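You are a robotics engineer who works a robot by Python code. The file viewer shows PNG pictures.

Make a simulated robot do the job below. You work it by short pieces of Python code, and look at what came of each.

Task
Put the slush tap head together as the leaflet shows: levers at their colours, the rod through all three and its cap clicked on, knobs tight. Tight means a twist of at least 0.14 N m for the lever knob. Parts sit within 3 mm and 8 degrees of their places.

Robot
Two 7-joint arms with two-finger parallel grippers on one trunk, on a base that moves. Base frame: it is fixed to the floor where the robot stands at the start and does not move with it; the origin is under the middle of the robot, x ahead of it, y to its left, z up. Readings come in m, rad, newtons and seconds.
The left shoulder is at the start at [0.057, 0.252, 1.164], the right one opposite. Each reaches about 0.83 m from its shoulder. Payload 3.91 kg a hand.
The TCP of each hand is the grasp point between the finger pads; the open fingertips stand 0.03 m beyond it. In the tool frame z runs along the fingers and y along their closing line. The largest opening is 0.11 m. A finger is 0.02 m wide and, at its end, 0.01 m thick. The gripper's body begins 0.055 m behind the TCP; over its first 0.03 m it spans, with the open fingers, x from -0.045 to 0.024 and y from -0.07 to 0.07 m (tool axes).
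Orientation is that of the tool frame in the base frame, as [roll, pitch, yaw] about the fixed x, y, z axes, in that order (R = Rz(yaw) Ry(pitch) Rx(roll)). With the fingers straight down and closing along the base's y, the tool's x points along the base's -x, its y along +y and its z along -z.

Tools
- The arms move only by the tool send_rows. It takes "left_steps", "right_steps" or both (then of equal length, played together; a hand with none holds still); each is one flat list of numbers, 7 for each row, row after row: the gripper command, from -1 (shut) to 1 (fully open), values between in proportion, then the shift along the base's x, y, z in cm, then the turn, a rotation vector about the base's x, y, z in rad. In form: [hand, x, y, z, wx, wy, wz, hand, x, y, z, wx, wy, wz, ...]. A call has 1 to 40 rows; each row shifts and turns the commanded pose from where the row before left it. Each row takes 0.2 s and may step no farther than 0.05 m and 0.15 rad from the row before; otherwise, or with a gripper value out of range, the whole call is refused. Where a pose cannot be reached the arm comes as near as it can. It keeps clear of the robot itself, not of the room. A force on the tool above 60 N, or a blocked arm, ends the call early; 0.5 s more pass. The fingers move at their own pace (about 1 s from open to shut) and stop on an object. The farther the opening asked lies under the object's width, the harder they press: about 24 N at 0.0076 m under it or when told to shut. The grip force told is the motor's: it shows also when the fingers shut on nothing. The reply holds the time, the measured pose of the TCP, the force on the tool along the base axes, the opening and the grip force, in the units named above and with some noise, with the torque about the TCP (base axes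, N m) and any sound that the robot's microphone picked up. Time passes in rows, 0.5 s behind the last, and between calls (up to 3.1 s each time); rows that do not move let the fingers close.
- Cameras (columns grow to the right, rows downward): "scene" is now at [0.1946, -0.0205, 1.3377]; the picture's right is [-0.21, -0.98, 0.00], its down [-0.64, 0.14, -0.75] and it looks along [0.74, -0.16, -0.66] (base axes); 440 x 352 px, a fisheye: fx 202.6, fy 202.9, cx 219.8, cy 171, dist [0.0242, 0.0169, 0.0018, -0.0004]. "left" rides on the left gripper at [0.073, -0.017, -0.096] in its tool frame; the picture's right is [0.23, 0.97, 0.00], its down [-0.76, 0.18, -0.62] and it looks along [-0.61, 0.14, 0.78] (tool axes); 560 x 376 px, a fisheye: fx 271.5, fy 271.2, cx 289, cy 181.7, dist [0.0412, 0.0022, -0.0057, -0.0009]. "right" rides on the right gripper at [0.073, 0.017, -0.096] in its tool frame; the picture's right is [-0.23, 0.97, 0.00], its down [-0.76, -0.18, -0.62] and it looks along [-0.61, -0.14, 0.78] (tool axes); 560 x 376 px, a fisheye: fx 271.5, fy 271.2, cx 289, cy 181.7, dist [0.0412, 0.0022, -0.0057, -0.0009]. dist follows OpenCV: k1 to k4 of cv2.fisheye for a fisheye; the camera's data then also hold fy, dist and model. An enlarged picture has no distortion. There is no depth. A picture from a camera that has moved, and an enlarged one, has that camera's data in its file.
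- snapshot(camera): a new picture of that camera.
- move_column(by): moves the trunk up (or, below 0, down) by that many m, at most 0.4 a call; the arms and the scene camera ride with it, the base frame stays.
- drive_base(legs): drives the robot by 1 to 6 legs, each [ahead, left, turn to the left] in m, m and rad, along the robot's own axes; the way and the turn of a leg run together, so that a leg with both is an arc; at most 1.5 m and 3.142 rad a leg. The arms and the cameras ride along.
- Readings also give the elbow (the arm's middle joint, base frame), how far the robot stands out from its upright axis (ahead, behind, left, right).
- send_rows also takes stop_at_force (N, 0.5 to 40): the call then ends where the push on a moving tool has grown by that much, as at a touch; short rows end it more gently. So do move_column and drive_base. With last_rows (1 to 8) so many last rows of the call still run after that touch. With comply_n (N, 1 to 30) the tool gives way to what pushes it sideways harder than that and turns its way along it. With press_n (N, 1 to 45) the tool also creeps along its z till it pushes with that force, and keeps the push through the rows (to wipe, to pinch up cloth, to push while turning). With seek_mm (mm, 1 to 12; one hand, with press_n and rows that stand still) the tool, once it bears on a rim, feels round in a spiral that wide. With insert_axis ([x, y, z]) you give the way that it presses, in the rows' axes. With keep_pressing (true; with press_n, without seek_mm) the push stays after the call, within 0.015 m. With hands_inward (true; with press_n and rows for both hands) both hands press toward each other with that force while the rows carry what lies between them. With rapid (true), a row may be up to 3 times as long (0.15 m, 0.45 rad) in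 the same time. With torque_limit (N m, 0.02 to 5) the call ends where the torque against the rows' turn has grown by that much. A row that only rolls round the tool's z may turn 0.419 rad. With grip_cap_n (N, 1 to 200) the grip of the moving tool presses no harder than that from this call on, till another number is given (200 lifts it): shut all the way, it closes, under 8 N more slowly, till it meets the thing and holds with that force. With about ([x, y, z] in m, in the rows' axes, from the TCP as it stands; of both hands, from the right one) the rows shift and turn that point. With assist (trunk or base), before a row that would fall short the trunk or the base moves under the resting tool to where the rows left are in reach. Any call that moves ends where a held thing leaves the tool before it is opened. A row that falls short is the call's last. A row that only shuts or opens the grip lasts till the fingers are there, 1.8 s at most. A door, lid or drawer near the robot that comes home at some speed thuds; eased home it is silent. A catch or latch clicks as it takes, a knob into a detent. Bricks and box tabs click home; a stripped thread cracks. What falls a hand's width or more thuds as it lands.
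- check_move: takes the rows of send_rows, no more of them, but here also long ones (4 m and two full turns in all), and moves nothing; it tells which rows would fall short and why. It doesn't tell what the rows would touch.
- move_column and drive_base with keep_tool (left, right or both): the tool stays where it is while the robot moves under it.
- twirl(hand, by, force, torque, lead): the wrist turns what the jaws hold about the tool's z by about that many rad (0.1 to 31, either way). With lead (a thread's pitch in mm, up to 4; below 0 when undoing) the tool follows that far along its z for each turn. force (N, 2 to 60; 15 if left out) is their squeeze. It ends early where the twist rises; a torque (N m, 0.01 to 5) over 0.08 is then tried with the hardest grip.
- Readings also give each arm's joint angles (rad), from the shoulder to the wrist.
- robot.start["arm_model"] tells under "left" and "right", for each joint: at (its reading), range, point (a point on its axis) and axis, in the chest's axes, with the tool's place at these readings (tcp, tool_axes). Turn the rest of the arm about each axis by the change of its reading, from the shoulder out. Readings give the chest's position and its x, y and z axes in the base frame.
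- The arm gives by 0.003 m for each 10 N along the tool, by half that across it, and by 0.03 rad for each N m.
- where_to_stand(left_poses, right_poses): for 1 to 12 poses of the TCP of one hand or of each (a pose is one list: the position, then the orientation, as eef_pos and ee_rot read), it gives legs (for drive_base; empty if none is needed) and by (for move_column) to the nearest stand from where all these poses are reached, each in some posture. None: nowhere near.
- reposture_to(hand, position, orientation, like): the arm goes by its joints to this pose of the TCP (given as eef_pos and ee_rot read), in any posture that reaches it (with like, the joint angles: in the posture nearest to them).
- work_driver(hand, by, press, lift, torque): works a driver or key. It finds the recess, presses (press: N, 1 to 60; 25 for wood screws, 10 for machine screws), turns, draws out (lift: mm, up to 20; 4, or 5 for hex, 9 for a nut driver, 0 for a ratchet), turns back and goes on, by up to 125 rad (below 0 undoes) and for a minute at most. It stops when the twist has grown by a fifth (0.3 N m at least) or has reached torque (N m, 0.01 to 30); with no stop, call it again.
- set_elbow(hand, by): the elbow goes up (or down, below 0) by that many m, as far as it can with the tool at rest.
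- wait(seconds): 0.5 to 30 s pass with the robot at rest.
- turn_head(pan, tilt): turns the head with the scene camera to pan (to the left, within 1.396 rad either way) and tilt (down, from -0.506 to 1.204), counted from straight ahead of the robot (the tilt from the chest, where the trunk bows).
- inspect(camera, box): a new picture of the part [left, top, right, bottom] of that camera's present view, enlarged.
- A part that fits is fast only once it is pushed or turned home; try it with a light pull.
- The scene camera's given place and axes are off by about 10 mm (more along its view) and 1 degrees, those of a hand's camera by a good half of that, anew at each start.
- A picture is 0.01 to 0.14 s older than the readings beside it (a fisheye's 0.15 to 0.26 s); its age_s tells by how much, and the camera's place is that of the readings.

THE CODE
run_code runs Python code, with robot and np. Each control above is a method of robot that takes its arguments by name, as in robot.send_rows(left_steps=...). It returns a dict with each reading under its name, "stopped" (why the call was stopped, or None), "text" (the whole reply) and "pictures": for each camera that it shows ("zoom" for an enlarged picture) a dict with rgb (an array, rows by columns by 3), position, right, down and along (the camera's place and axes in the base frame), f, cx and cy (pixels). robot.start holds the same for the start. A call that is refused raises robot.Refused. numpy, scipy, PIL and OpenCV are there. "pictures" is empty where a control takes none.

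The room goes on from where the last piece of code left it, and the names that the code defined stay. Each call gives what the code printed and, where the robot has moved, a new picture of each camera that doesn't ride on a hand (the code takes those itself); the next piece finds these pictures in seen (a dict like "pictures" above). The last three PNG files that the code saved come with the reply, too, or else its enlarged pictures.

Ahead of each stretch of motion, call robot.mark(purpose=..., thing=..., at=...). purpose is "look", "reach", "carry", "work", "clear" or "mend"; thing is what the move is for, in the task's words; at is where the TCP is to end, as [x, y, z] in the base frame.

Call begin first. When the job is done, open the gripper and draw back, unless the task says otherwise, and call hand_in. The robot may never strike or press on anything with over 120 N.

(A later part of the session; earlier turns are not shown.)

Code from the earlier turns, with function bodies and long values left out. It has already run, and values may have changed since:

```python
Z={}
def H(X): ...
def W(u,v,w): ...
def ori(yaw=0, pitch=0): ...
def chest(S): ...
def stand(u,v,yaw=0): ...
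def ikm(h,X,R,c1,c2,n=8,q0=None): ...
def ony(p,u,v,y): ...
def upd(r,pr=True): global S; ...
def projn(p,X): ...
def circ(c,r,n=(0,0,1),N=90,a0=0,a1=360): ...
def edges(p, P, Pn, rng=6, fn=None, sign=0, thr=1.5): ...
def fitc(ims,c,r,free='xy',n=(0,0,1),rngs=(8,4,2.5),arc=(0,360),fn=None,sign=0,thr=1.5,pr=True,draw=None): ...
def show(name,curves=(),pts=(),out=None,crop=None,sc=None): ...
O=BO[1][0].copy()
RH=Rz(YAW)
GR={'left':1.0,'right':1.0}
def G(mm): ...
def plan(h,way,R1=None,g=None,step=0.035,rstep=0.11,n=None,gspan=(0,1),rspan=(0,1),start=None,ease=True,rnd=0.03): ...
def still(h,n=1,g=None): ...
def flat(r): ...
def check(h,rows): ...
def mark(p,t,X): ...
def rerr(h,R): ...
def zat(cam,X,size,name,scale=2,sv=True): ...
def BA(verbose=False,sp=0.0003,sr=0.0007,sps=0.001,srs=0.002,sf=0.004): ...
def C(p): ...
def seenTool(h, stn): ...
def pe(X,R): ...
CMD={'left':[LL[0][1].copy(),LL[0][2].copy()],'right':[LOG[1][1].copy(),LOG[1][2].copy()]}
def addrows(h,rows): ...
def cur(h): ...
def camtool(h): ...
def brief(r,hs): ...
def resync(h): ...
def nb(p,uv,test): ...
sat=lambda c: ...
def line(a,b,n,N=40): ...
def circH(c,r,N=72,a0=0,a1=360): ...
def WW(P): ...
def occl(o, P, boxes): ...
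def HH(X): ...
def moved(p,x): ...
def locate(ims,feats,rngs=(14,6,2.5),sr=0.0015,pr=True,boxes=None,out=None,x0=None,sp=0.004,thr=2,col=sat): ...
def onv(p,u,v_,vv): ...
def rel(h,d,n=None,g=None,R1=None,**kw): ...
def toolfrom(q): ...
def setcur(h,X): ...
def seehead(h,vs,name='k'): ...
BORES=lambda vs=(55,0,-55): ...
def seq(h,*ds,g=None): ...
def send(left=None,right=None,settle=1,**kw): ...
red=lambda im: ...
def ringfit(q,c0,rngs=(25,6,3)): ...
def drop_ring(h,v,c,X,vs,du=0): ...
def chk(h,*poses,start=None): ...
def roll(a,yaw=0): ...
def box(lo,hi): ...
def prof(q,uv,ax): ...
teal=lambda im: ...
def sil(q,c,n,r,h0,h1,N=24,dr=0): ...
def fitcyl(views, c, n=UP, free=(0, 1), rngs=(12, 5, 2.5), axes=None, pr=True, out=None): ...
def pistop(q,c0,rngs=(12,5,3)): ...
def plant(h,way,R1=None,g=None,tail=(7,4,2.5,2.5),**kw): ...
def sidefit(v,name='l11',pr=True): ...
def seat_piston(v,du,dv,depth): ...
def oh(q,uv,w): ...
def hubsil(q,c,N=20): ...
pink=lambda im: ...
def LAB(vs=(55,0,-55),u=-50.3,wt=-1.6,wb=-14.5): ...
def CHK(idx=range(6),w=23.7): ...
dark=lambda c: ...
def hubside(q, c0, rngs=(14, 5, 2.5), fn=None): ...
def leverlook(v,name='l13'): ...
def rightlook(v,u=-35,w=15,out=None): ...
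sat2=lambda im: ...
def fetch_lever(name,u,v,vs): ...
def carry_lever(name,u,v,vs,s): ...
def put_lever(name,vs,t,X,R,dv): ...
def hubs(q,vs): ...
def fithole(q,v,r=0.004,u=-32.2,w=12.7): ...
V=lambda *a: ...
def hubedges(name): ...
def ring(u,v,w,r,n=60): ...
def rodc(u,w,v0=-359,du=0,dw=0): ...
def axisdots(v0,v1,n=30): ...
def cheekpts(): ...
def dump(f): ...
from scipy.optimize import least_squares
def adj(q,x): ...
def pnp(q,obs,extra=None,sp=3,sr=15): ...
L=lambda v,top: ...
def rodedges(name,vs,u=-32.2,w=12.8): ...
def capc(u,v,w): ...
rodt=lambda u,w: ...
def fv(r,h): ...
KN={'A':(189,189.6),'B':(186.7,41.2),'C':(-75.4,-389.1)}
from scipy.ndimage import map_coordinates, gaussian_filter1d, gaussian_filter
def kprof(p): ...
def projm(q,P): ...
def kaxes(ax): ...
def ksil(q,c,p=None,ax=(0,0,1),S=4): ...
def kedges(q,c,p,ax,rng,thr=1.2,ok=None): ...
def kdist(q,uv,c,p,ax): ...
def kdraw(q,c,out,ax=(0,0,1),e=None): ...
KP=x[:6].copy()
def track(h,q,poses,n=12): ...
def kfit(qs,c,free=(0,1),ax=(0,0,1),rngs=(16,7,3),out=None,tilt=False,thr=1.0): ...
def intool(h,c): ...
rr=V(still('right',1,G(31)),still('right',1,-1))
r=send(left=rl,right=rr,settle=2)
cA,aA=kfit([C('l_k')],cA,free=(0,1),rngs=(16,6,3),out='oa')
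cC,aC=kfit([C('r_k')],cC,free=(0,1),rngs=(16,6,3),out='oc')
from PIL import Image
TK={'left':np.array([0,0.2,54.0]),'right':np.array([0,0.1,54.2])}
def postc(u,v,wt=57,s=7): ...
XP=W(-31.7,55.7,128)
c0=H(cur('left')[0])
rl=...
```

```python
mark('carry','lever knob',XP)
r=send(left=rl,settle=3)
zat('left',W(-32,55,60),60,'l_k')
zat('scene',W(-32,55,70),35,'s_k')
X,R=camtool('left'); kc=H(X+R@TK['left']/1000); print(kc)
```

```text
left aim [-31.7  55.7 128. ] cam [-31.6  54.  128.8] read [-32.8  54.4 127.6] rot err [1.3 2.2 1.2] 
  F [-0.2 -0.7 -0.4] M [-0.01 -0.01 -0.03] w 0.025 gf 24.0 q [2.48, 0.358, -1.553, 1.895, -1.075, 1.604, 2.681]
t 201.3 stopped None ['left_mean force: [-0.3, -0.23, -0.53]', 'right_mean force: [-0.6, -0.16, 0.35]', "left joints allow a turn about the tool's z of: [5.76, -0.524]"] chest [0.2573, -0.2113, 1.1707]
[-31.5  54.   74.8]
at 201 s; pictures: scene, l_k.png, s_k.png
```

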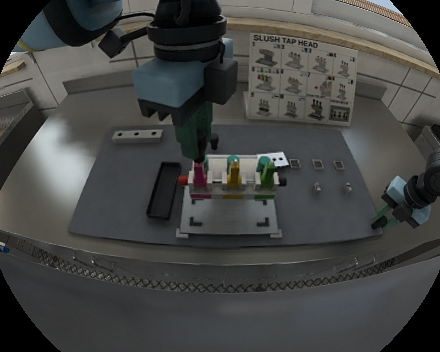

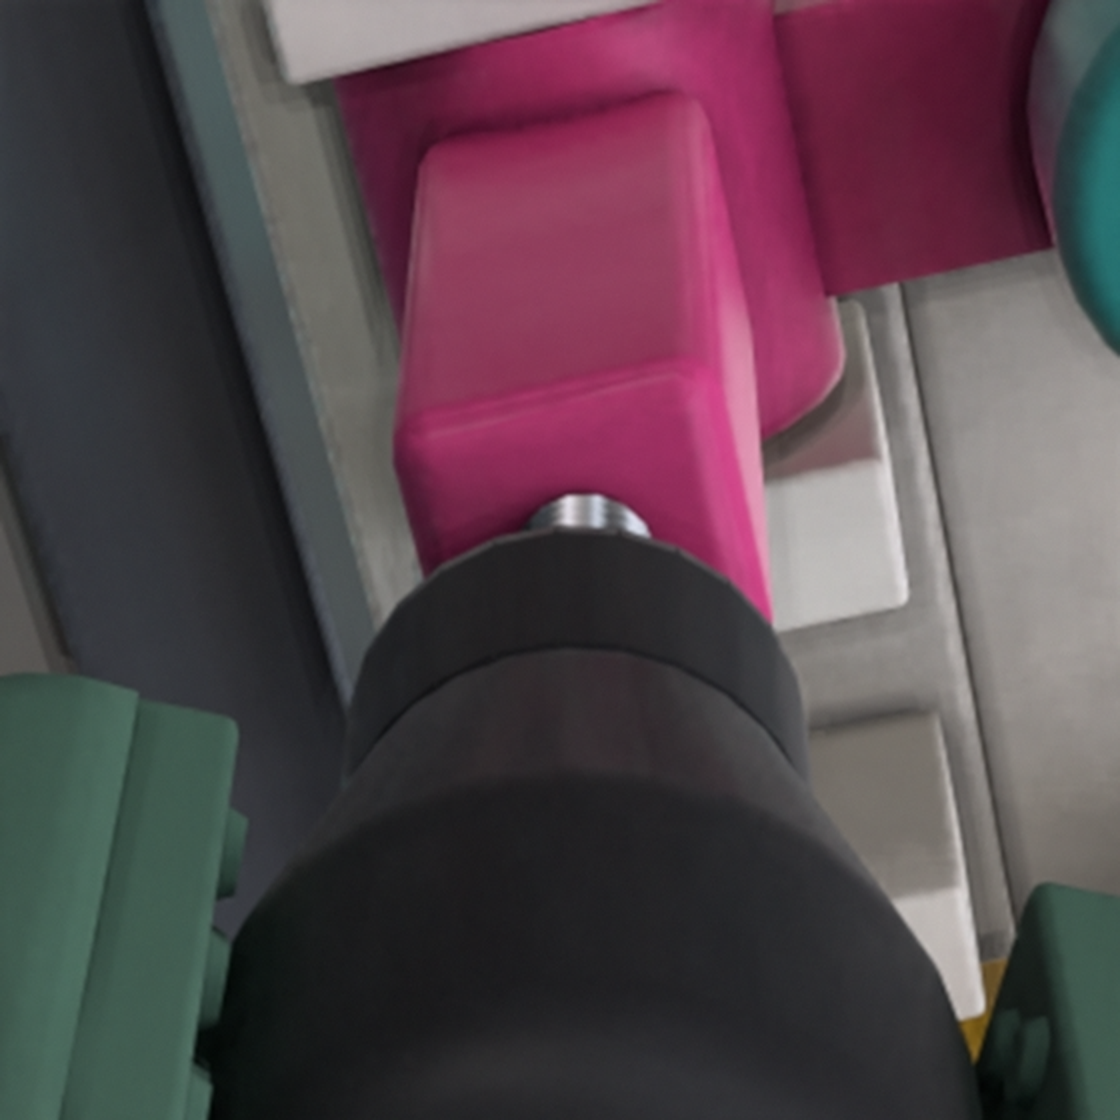

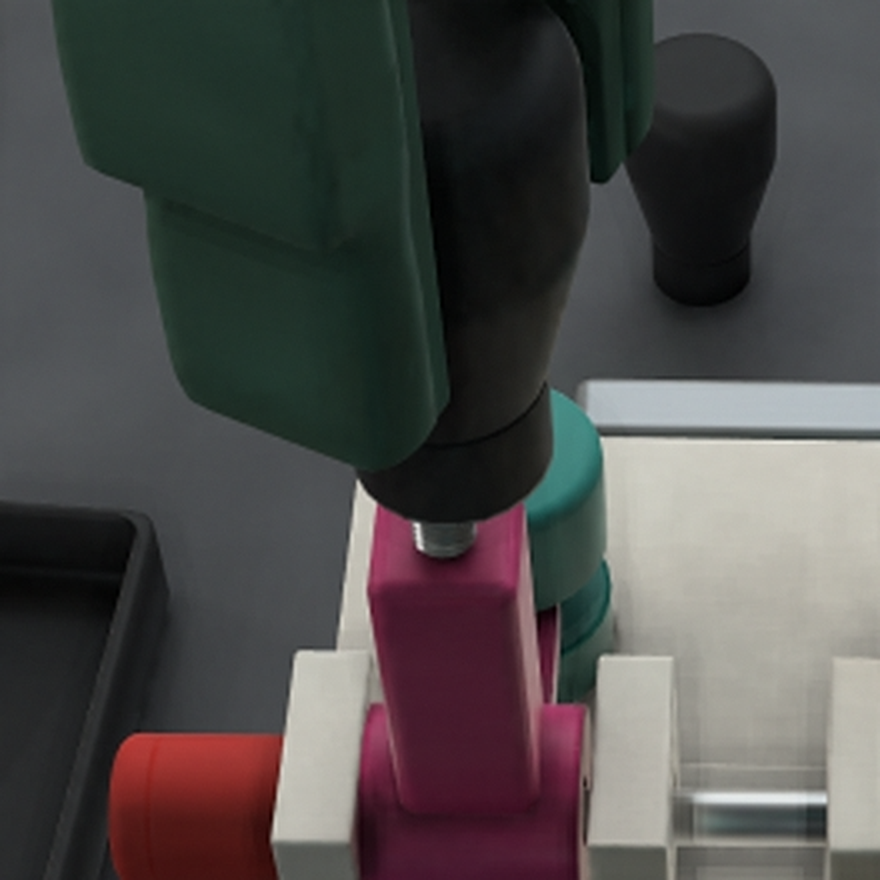

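```python
def arcfit(q,c,r_,half=70,rngs=(2.5,1.0,0.5),kind='dark',ret=False):
    c=np.array(c,float); cam=(np.array(q['position'])-O)@RH*1000; a0=np.arctan2(cam[1]-c[1],cam[0]-c[0])
    rgb=np.asarray(q['rgb']).astype(float)
    if kind=='dark': im=np.log(rgb.max(2)+8)
    else: im=(rgb.max(2)-rgb.min(2))/(rgb.max(2)+10)
    im=gaussian_filter(im,0.8); gm=gaussian_filter((rgb[...,1]-rgb[...,0])/(rgb[...,1]+10)*((rgb[...,2]>rgb[...,0]*0.95)&(rgb[...,2]<rgb[...,1]*0.92)),1.2)
    for rng in rngs:
        A=a0+np.radians(np.linspace(-half,half,57)); s=np.linspace(-rng,rng,81); pts=[]
        for a in A:
            n_=np.array([np.cos(a),np.sin(a),0]); P=c+(r_+s)[:,None]*n_; uv=projm(q,O+P@RH.T/1000)
            if uv.min()<1 or uv[:,0].max()>im.shape[1]-2 or uv[:,1].max()>im.shape[0]-2: continue
            if map_coordinates(gm,[uv[:,1],uv[:,0]],order=1).max()>0.12: continue
            g=np.gradient(map_coordinates(im,[uv[:,1],uv[:,0]],order=1)); i=g.argmax()
            if 0<i<80: pts.append(P[i])
        pts=np.array(pts)
        f=lambda x: np.r_[np.hypot(pts[:,0]-x[0],pts[:,1]-x[1])-r_]
        s_=least_squares(f,c[:2],loss='cauchy',f_scale=0.1); c[:2]=s_.x
    inl=np.abs(s_.fun)<0.2
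    print(kind,np.round(c,2),inl.sum(),len(pts),round(np.median(np.abs(s_.fun)),3))
    return c,pts
def knobrel(h,kc,st,nk='l_k',ns='s_k',draw=True,half=(60,60)):
    A=[];B=[];dr=[]
    for nm,hf in zip((nk,ns),half):
        q=C(nm); f,p1=arcfit(q,kc,KP[0],75); s,p2=arcfit(q,st,3.0,hf,rngs=(1.8,0.8,0.4),kind='sat')
        cam=(np.array(q['position'])-O)@RH*1000; d=f-cam; d/=np.linalg.norm(d); Pm=np.eye(3)-np.outer(d,d)
        A.append(Pm); B.append(Pm@(f-s))
        if draw: show(q,[circ(W(*f),KP[0]/1000),circ(W(*s),0.003,N=30)],[W(*p) for p in np.vstack([p1[::4],p2[::5]])],'o_'+nm)
    A=np.vstack(A);B=np.concatenate(B); d,*_=np.linalg.lstsq(A,B,rcond=None)
    print('foot - stud base',np.round(d,2),'res',np.round(A@d-B,2)); return d
d=knobrel('left',(-31.5,54,73.5),(-31.7,55.3,57.4))
```

```text
dark [-31.95  53.55  73.5 ] 57 57 0.072
sat [-31.52  54.13  57.4 ] 57 57 0.014
dark [-34.38  53.18  73.5 ] 54 57 0.054
sat [-31.37  55.37  57.4 ] 57 57 0.057
foot - stud base [-0.73 -1.82 13.45] res [-0.  0. -0.  0. -0.  0.]
at 201 s; pictures: o_l_k.png, o_s_k.png
```

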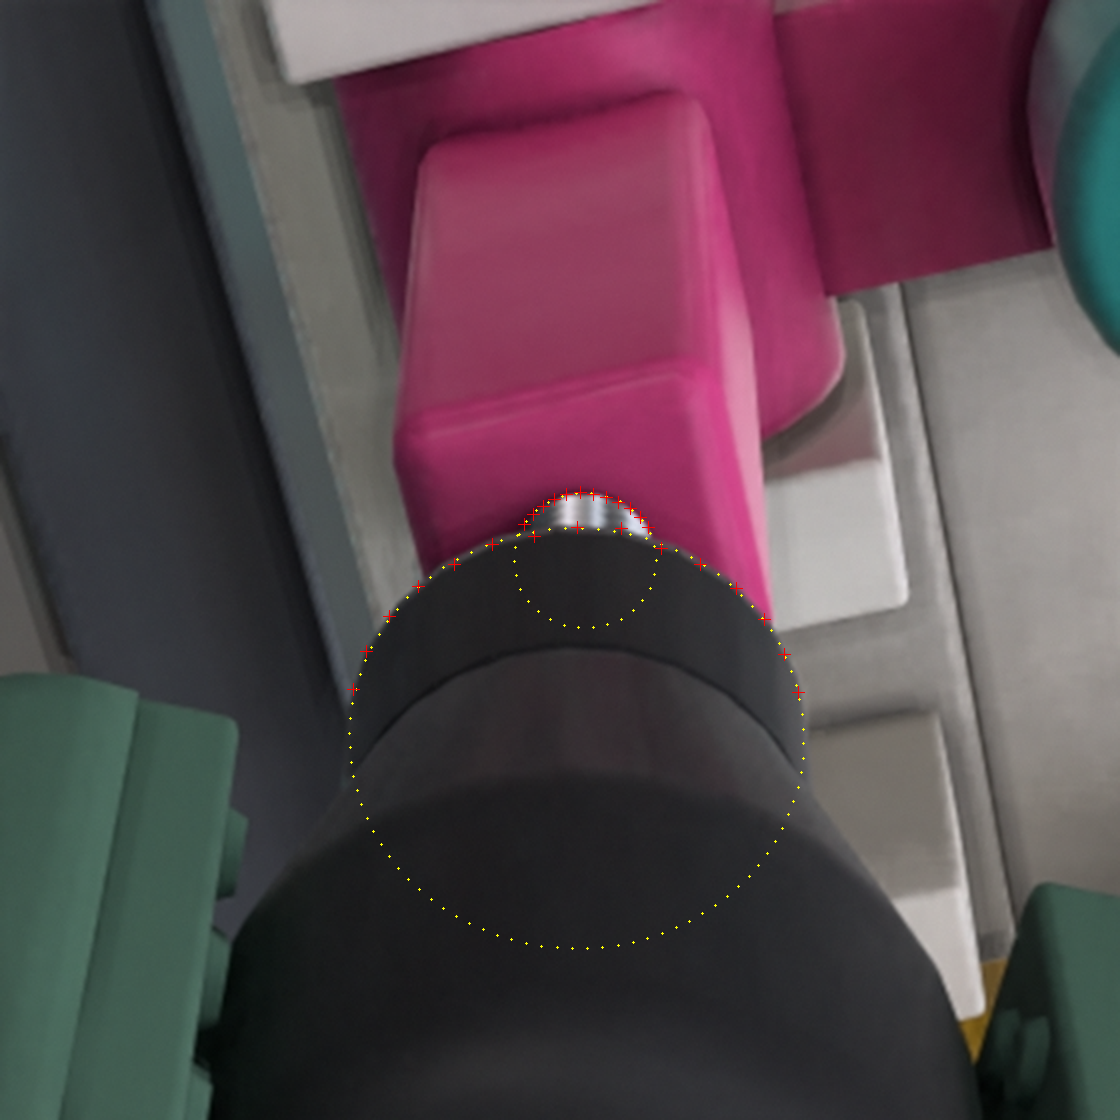

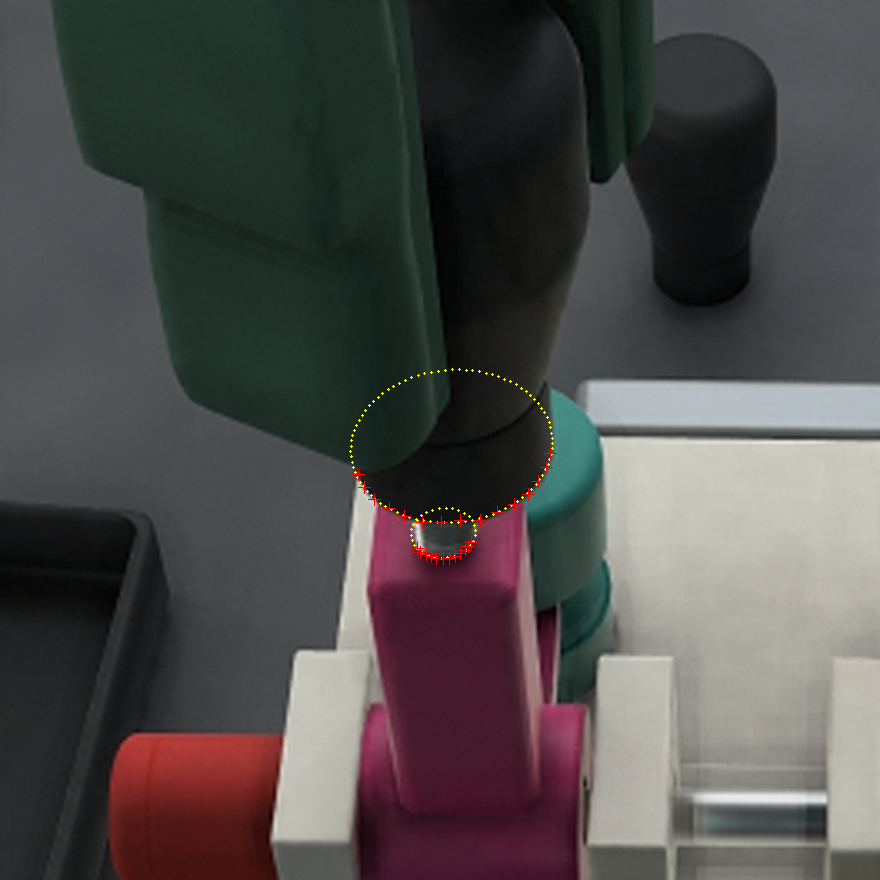

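```python
def klook(h,kc,st,draw=True):
    zat(h,W(st[0],st[1],62),60,'l_k',sv=False); zat('scene',W(st[0],st[1],70),35,'s_k',sv=False)
    return knobrel(h,kc,st,draw=draw)
mark('carry','lever knob',cur('left')[0]+RH@np.array([0.7,1.7,-2])/1000)
r=send(left=V(seq('left',(0.7,1.7,-2.0)),still('left',2)))
d=klook('left',(-31.9,55,70.5),(-31.5,54.8,57.4))
```

```text
left aim [-31.   57.4 126. ] cam [-31.7  55.9 124.3] read [-32.5  55.4 125.5] rot err [2.4 2.  1.4] 
  F [ 0.4 -0.   0.4] M [ 0.02 -0.   -0.03] w 0.025 gf 24.1 q [2.477, 0.361, -1.555, 1.897, -1.08, 1.6, 2.679]
t 202.2 stopped None ['left_mean force: [0.1, -0.28, 0.06]', 'right_mean force: [0.14, 0.15, 0.47]', "left joints allow a turn about the tool's z of: [5.76, -0.524]"] chest [0.2574, -0.2114, 1.1707]
dark [-31.89  55.94  70.5 ] 56 57 0.052
sat [-30.91  56.35  57.4 ] 36 46 0.085
dark [-32.55  54.25  70.5 ] 55 57 0.047
sat [-31.38  55.18  57.4 ] 57 57 0.051
foot - stud base [-0.95 -0.75 12.7 ] res [ 0.08 -0.13  0.05 -0.08  0.13 -0.05]
at 202 s; pictures: scene, o_l_k.png, o_s_k.png
```

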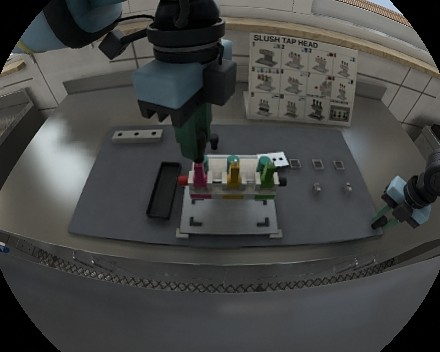

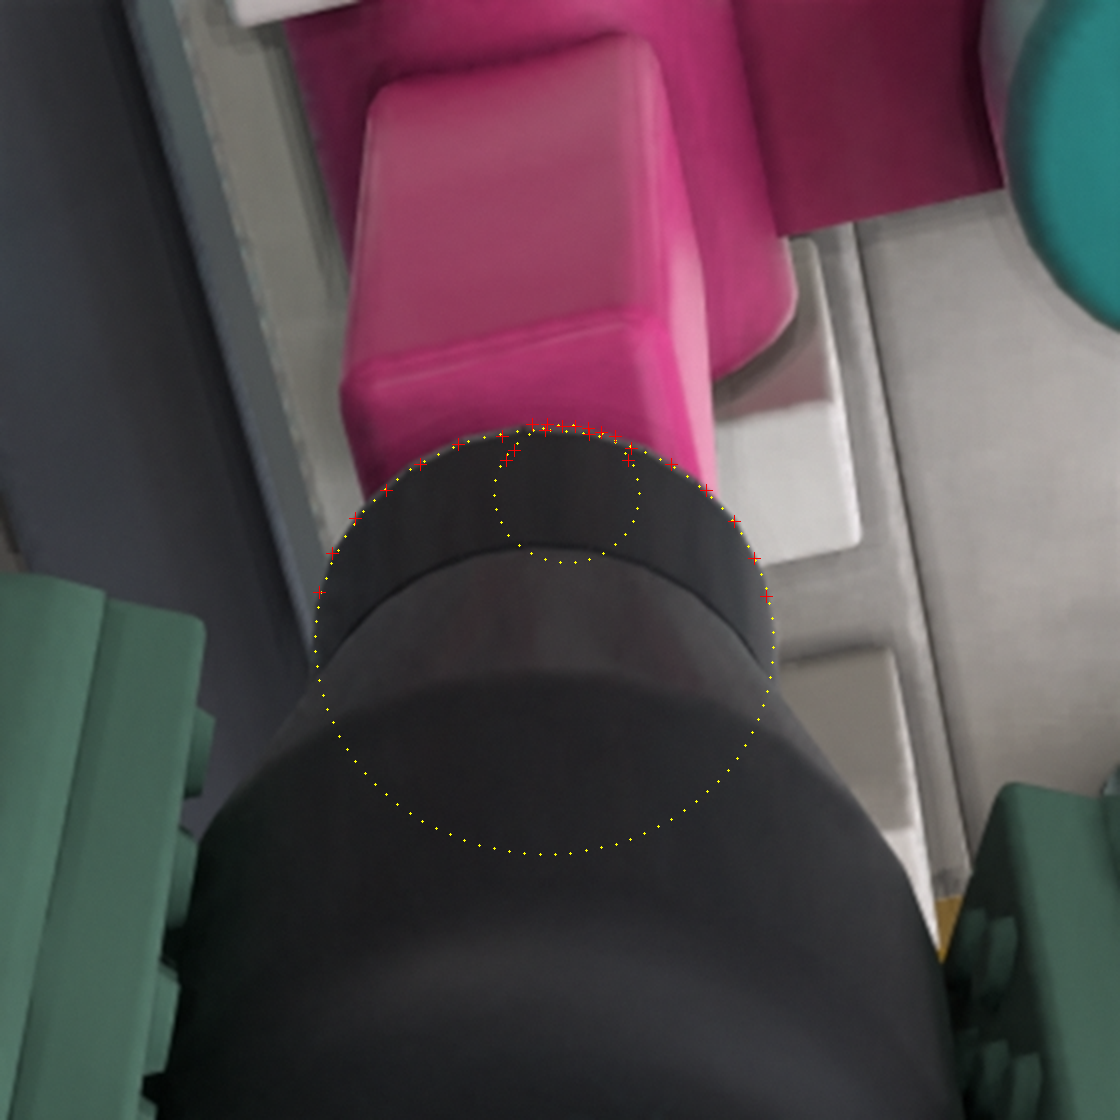

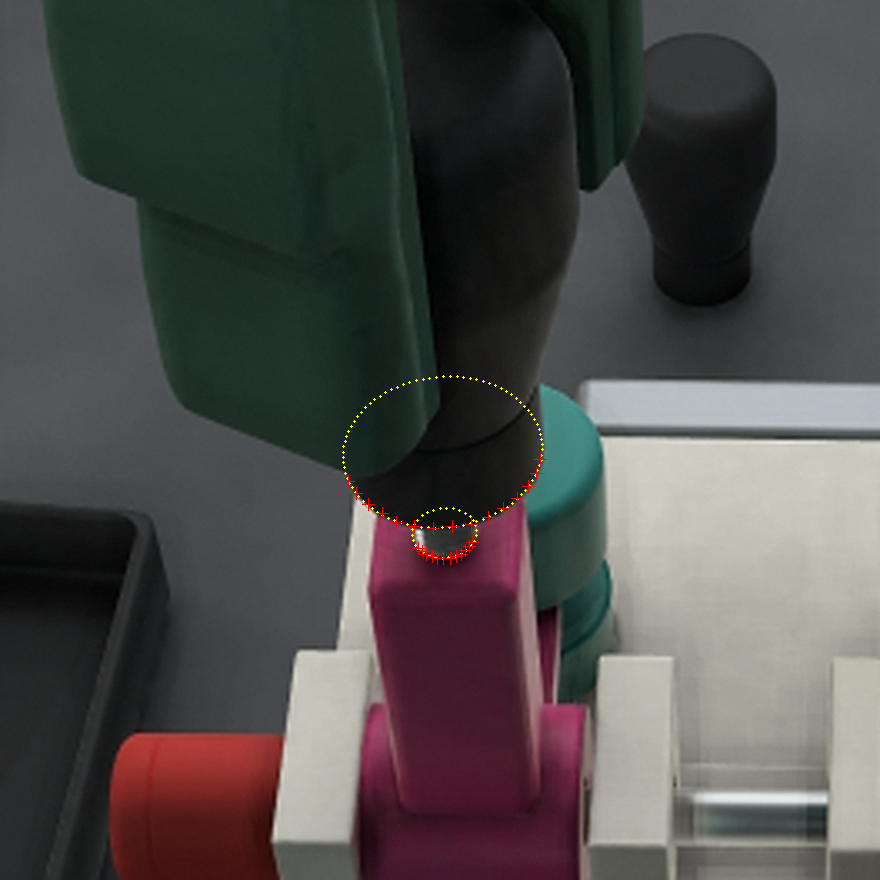

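```python
mark('carry','lever knob',cur('left')[0]+RH@np.array([0,0.6,-6])/1000)
r=send(left=seq('left',(0.05,0.6,-1.0),*[(0,0,-1.0)]*8),stop_at_force=2.5)
def sfoot(w,u=-31.5,v=55.2,draw=True):
    zat('scene',W(u,v,70),35,'s_k',sv=False); q=C('s_k')
    f,p1=arcfit(q,(u,v,w),KP[0],75,rngs=(3.5,1.2,0.5))
    cam=(np.array(q['position'])-O)@RH*1000; dd=f-cam; g=cam+dd*(u-cam[0])/dd[0]
    print('foot at u=%.1f:'%u,np.round(g,2))
    if draw: show(q,[circ(W(*f),KP[0]/1000)]+postc(u,v,57.4)[:1],[],'o_s_k')
    return g
zat('left',W(-31.5,55,62),60,'l_k')
g=sfoot(65)
```

```text
left aim [-31.  58. 117.] cam [-32.1  56.3 118.3] read [-30.8  56.6 116.7] rot err [2.2 1.  2.3] 
  F [0.4 0.2 1.6] M [-0.02  0.02 -0.02] w 0.025 gf 23.9 q [2.464, 0.365, -1.566, 1.913, -1.096, 1.588, 2.684]
t 204.4 stopped None ["left joints allow a turn about the tool's z of: [5.76, -0.524]"] chest [0.2572, -0.2114, 1.1708]
dark [-34.45  54.84  65.  ] 46 46 0.042
foot at u=-31.5: [-31.5   55.34  61.43]
at 204 s; pictures: scene, l_k.png, o_s_k.png
```

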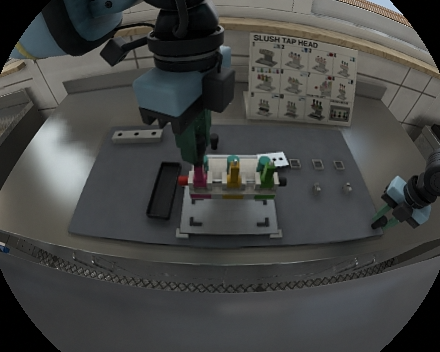

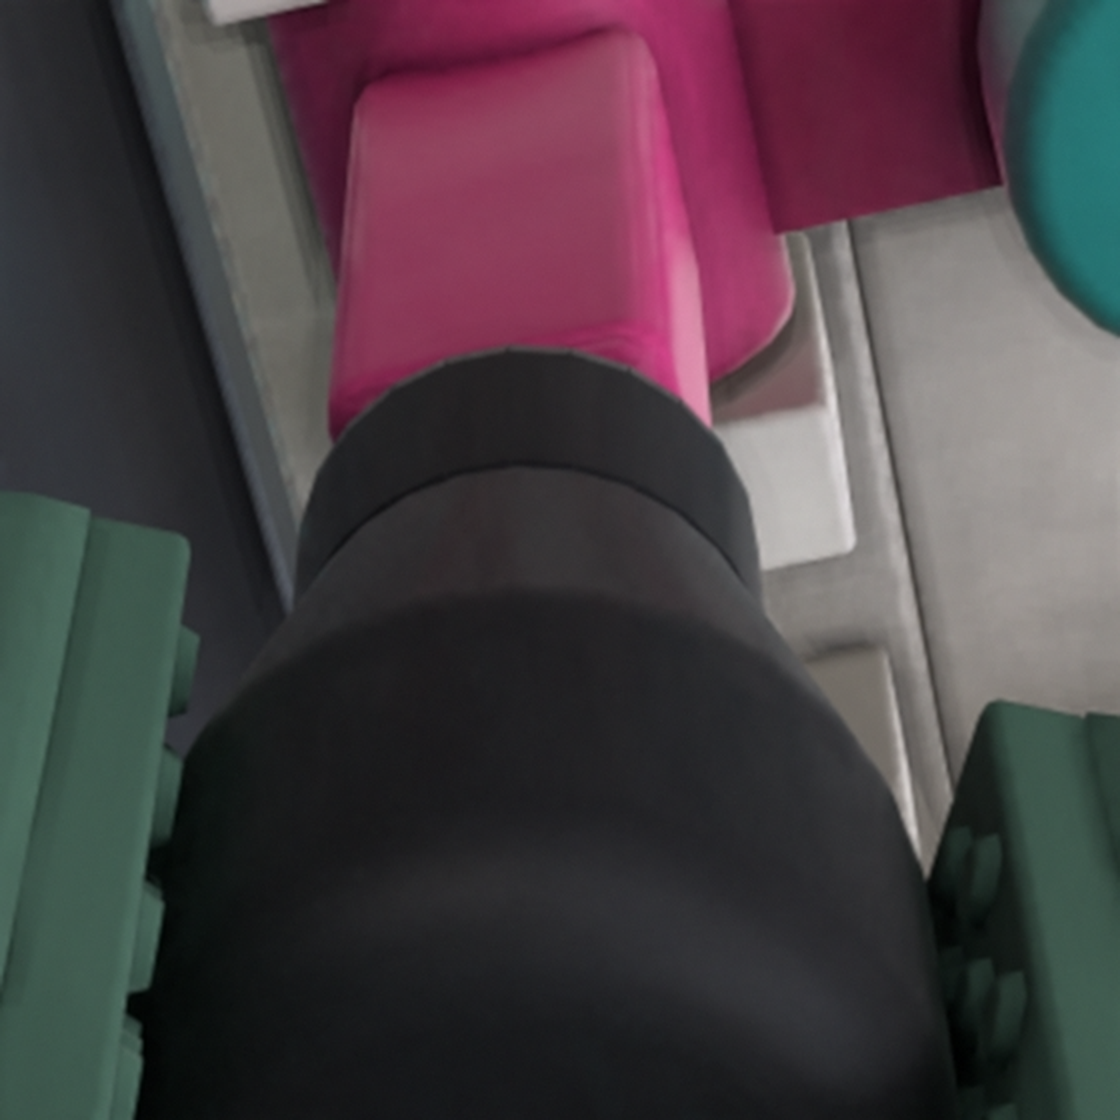

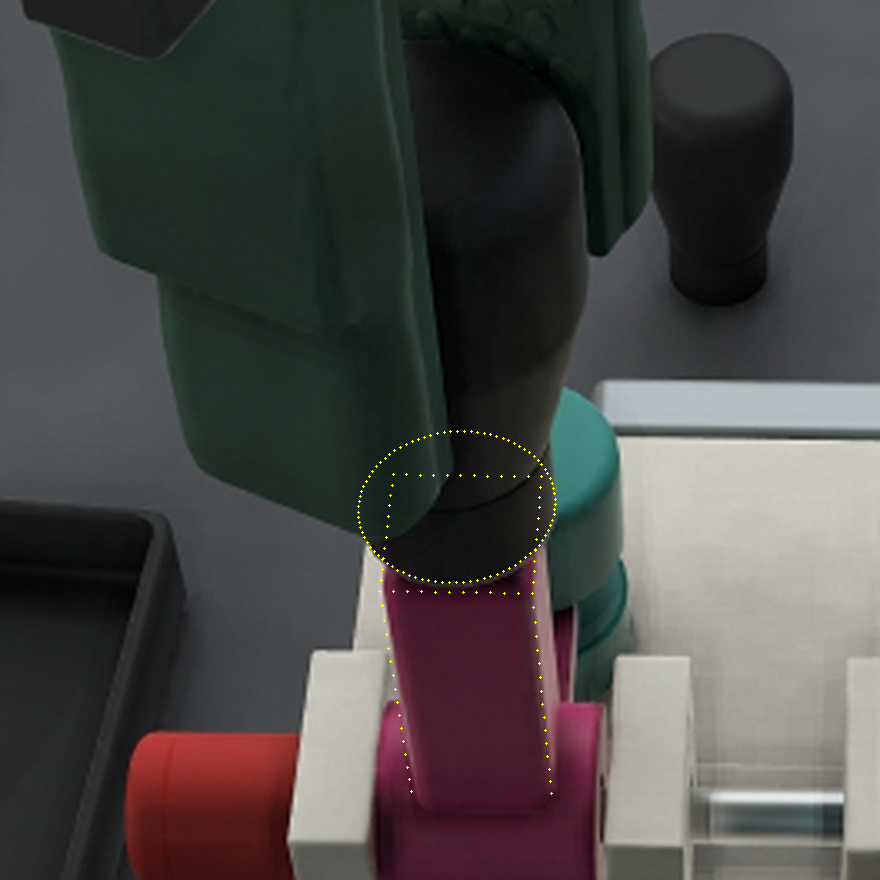

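```python
def rollrows(h,angs,g=None):
    z=cur(h)[1][:,2]
    return np.array([[GR[h] if g is None else g,0,0,0,*(z*a)] for a in angs])
print(cur('left')[1][:,2])
mark('work','lever knob',cur('left')[0]-np.array([0,0,0.001]))
r=send(left=rollrows('left',[0.12,0.22]+[0.3]*16+[0.2,0.1]),press_n=4,torque_limit=0.1)
g=sfoot(61)
```

```text
[ 0.  0. -1.]
left aim [-31.  58. 117.] cam [-32.   56.7 115.8] read [-31.4  56.4 115.6] rot err [-4.5  1.3 -2.4] 
  F [ 0.4 -0.2  5.8] M [-0.01  0.    0.04] w 0.025 gf 24.3 q [2.011, 0.255, -1.07, 1.918, -1.367, 2.032, -2.599]
t 208.9 stopped None ["left joints allow a turn about the tool's z of: [0.349, -6.109]"] chest [0.257, -0.2114, 1.1708]
dark [-32.14  55.04  61.  ] 50 51 0.054
foot at u=-31.5: [-31.5   55.15  60.22]
at 209 s; pictures: scene, o_s_k.png
```

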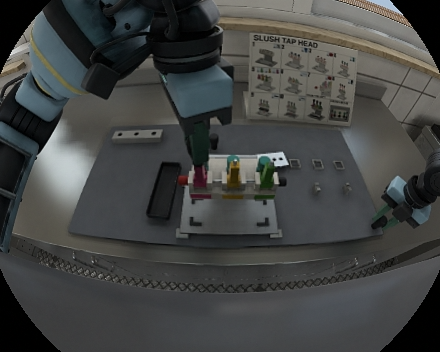

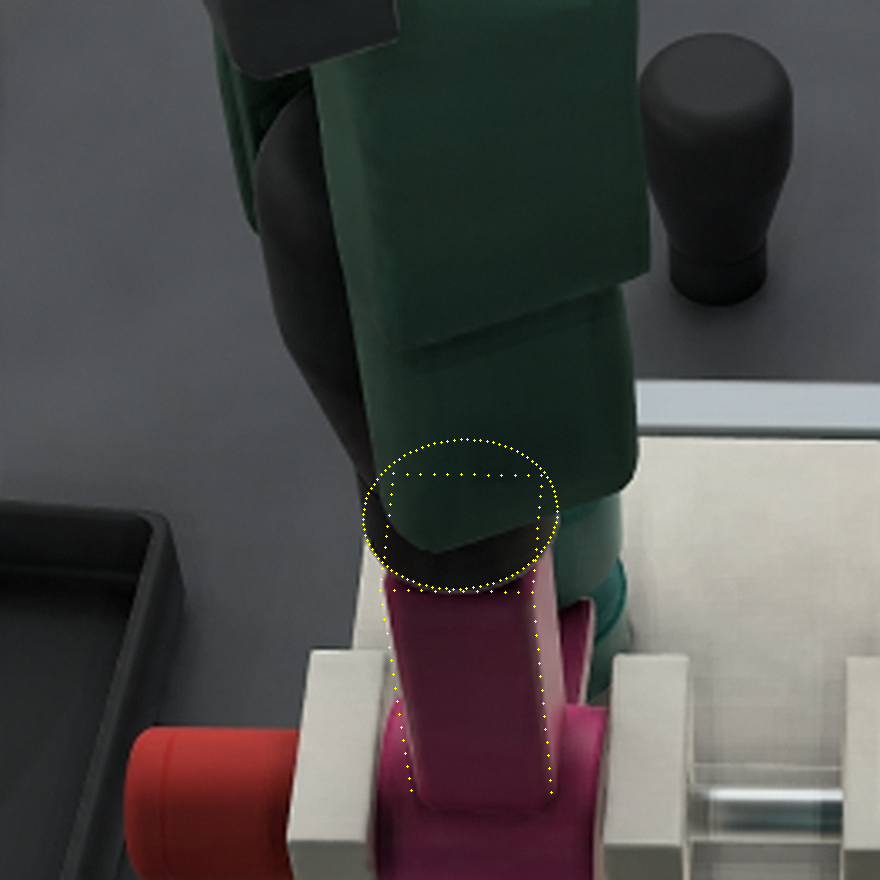

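```python
mark('work','lever knob',cur('left')[0]-np.array([0,0,0.003]))
r=robot.twirl(hand='left',by=25,force=15,torque=0.2,lead=1.0)
upd(r); print(r['text'])
g=sfoot(58)
```

```text
time_s: 275.4
left_eef_pos: [0.5886, -0.1419, 1.1349]
left_ee_rot: [3.139, 0.007, -1.011]
left_contact_force: [0.7, -0.2, 0.2]
left_mean force: [-0.11, -0.24, -0.06]
left_moment: [0.01, 0.0, 0.02]
left_grip_width: 0.0402
left_finger_force: 0.1
left_joint angles: [2.194, 0.323, -1.278, 1.913, -1.257, 1.838, 0.543]
left_elbow: [0.5557, 0.1493, 1.2362]
right_eef_pos: [0.5891, -0.5899, 0.9367]
right_ee_rot: [3.139, -0.004, -0.775]
right_contact_force: [0.1, 0.2, -0.7]
right_mean force: [0.29, -0.08, 0.06]
right_moment: [0.02, 0.03, -0.01]
right_grip_width: 0.0253
right_finger_force: 24.1
right_joint angles: [1.698, 1.592, -1.41, 2.295, 1.484, -1.468, -1.555]
right_elbow: [0.3584, -0.7918, 1.157]
trunk travel left (down, up): [-0.424, 0.09]
robot x, y, heading: [0.218, -0.2152, 0.103]
stands out: [0.451, 0.28, 0.394, 0.653]
chest position: [0.2573, -0.2113, 1.1707]
chest axes: [[0.9073, 0.0946, -0.4098], [-0.1037, 0.9946, 0.0], [0.4076, 0.0425, 0.9122]]
head pan, tilt: [0.0, 0.918]
fingers rolled: 13.073
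strokes: 8
stopped: the twist at the wrist rose to the torque asked for
time_s: 275.4
left_eef_pos: [0.5886, -0.1419, 1.1349]
left_ee_rot: [3.139, 0.007, -1.011]
left_contact_force: [0.7, -0.2, 0.2]
left_mean force: [-0.11, -0.24, -0.06]
left_moment: [0.01, 0.0, 0.02]
left_grip_width: 0.0402
left_finger_force: 0.1
left_joint angles: [2.194, 0.323, -1.278, 1.913, -1.257, 1.838, 0.543]
left_elbow: [0.5557, 0.1493, 1.2362]
right_eef_pos: [0.5891, -0.5899, 0.9367]
right_ee_rot: [3.139, -0.004, -0.775]
right_contact_force: [0.1, 0.2, -0.7]
right_mean force: [0.29, -0.08, 0.06]
right_moment: [0.02, 0.03, -0.01]
right_grip_width: 0.0253
right_finger_force: 24.1
right_joint angles: [1.698, 1.592, -1.41, 2.295, 1.484, -1.468, -1.555]
right_elbow: [0.3584, -0.7918, 1.157]
trunk travel left (down, up): [-0.424, 0.09]
robot x, y, heading: [0.218, -0.2152, 0.103]
stands out: [0.451, 0.28, 0.394, 0.653]
chest position: [0.2573, -0.2113, 1.1707]
chest axes: [[0.9073, 0.0946, -0.4098], [-0.1037, 0.9946, 0.0], [0.4076, 0.0425, 0.9122]]
head pan, tilt: [0.0, 0.918]
fingers rolled: 13.073
strokes: 8
stopped: the twist at the wrist rose to the torque asked for
dark [-32.2   54.79  58.  ] 21 21 0.044
foot at u=-31.5: [-31.5   54.91  57.13]
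at 275 s; pictures: scene, o_s_k.png
```

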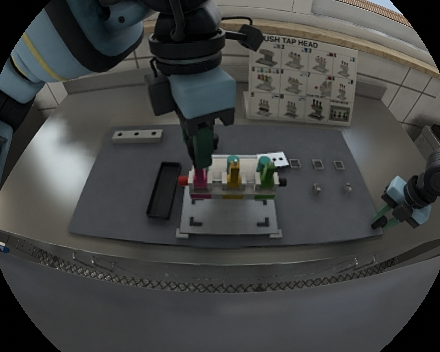

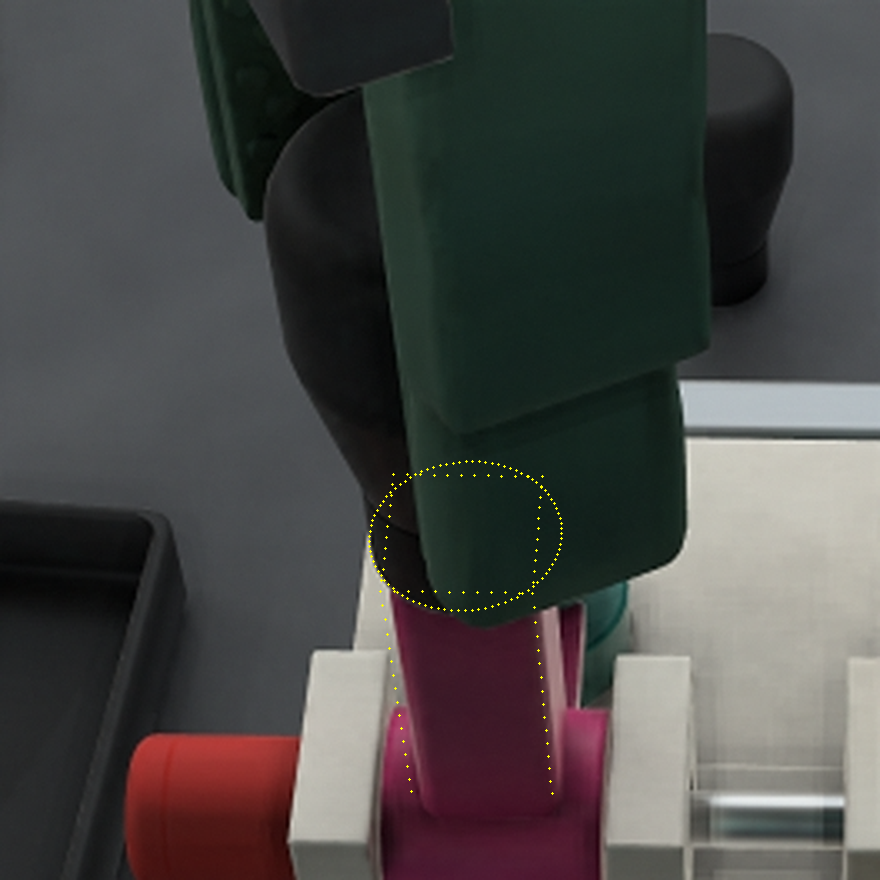

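```python
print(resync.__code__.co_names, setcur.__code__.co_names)
X,R=camtool('left'); print(H(X), H(np.array(r['left_eef_pos'])), H(cur('left')[0]))
def yawof(R): 
    x=RH.T@R[:,0]; return np.degrees(np.arctan2(-x[1],-x[0]))%360
print(yawof(R), yawof(cur('left')[1]), type(CMD), type(CMD['left']))
```

```text
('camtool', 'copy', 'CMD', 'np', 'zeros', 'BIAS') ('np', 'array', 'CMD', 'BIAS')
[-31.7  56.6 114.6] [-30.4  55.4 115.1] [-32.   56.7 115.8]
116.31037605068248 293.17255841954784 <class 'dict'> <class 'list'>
at 275 s; pictures: none, as the robot has not moved
```

```python
CMD['left']=[X.copy(),ori(116.3)]; GR['left']=G(40)
XB=W(190.6-1.2,40.4+0.9,-50); XG=W(-31.5,-55.2,129.5)
c0=H(cur('left')[0]); c1=H(cur('right')[0])
rr=plant('right',[W(c1[0],c1[1],-30),W(-50,-230,135),W(-31.5,-55.2,155),XG],R1=ori(238),rspan=(0.05,0.9),rstep=0.135,rnd=0.03)
rl=plant('left',[W(c0[0],c0[1],160),W(120,45,140),W(189.4,41.3,30),XB],R1=ori(150),g=G(42),rspan=(0.2,0.8),rnd=0.03)
print(len(rl),len(rr))
print(np.round([H(p) for p in np.cumsum(rl[:,1:4],0)/100+cur('left')[0]],0)[:8])
print(np.round([H(p) for p in np.cumsum(rr[:,1:4],0)/100+cur('right')[0]],0)[-12:])
check('left',rl); check('right',rr)
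```

```text
17 23
[[-31.  59. 129.]
 [-26.  59. 152.]
 [  7.  56. 155.]
 [ 40.  53. 151.]
 [ 72.  50. 146.]
 [105.  46. 140.]
 [132.  44. 121.]
 [150.  43.  93.]]
[[ -48. -211.  136.]
 [ -45. -185.  140.]
 [ -42. -158.  143.]
 [ -40. -132.  146.]
 [ -37. -105.  149.]
 [ -34.  -79.  152.]
 [ -32.  -59.  153.]
 [ -32.  -55.  146.]
 [ -32.  -55.  138.]
 [ -32.  -55.  134.]
 [ -32.  -55.  132.]
 [ -32.  -55.  130.]]
every row is in reach
every row is in reach
at 275 s; pictures: scene
```

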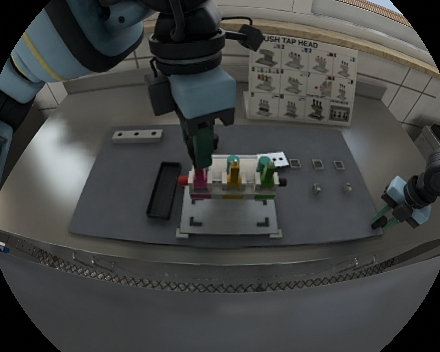

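```python
resync('left'); CMD['left'][1]=ori(116.3)
c0=H(cur('left')[0]); print(c0)
rl=plant('left',[W(c0[0],c0[1],165),W(120,45,140),W(189.4,41.3,30),XB],R1=ori(150),g=G(42),rspan=(0.2,0.8),rnd=0.025,n=19)
mark('carry','lever knob',XG)
r=send(left=rl,right=rr,settle=3)
X,R=camtool('right'); kc=H(X+R@TK['right']/1000); print(kc)
d=klook('right',kc-[0,0,2.0],(-31.5,-55,57.4))
zat('scene',W(-32,55,60),50,'s_k1')
```

```text
[-31.7  56.6 114.6]
left aim [189.4  41.3 -50. ] cam [190.   41.2 -49.8] read [190.5  41.1 -48. ] rot err [2.  5.7 2. ] 
  F [-0.2 -0.1  0.3] M [ 0.01 -0.   -0.03] w 0.0412 gf 0.0 q [2.058, 0.075, -1.705, 1.012, -1.443, 1.501, 0.4]
right aim [-31.5 -55.2 129.5] cam [-30.6 -56.6 128.9] read [-29.5 -56.2 130.8] rot err [ 2.5 -2.4  1.9] 
  F [0.9 0.  0.1] M [-0.02 -0.02  0.  ] w 0.0253 gf 23.7 q [2.321, 0.466, -1.37, 1.969, 1.981, -1.763, -2.578]
t 280.7 stopped None ['left_mean force: [-0.01, 0.04, -0.04]', 'right_mean force: [0.01, 0.26, -0.13]', "left joints allow a turn about the tool's z of: [3.316, -2.618]", "right joints allow a turn about the tool's z of: [5.934, -0.524]"] chest [0.2574, -0.2113, 1.1706]
[-30.3 -56.5  74.7]
dark [-31.4  -57.44  72.7 ] 55 57 0.051
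sat [-33.23 -55.13  57.4 ] 52 56 0.019
dark [-29.86 -58.23  72.7 ] 54 57 0.046
sat [-31.37 -55.78  57.4 ] 53 53 0.059
foot - stud base [ 1.71 -2.46 15.05] res [-0.   -0.07  0.02  0.    0.07 -0.02]
at 281 s; pictures: scene, o_l_k.png, o_s_k.png, s_k1.png
```

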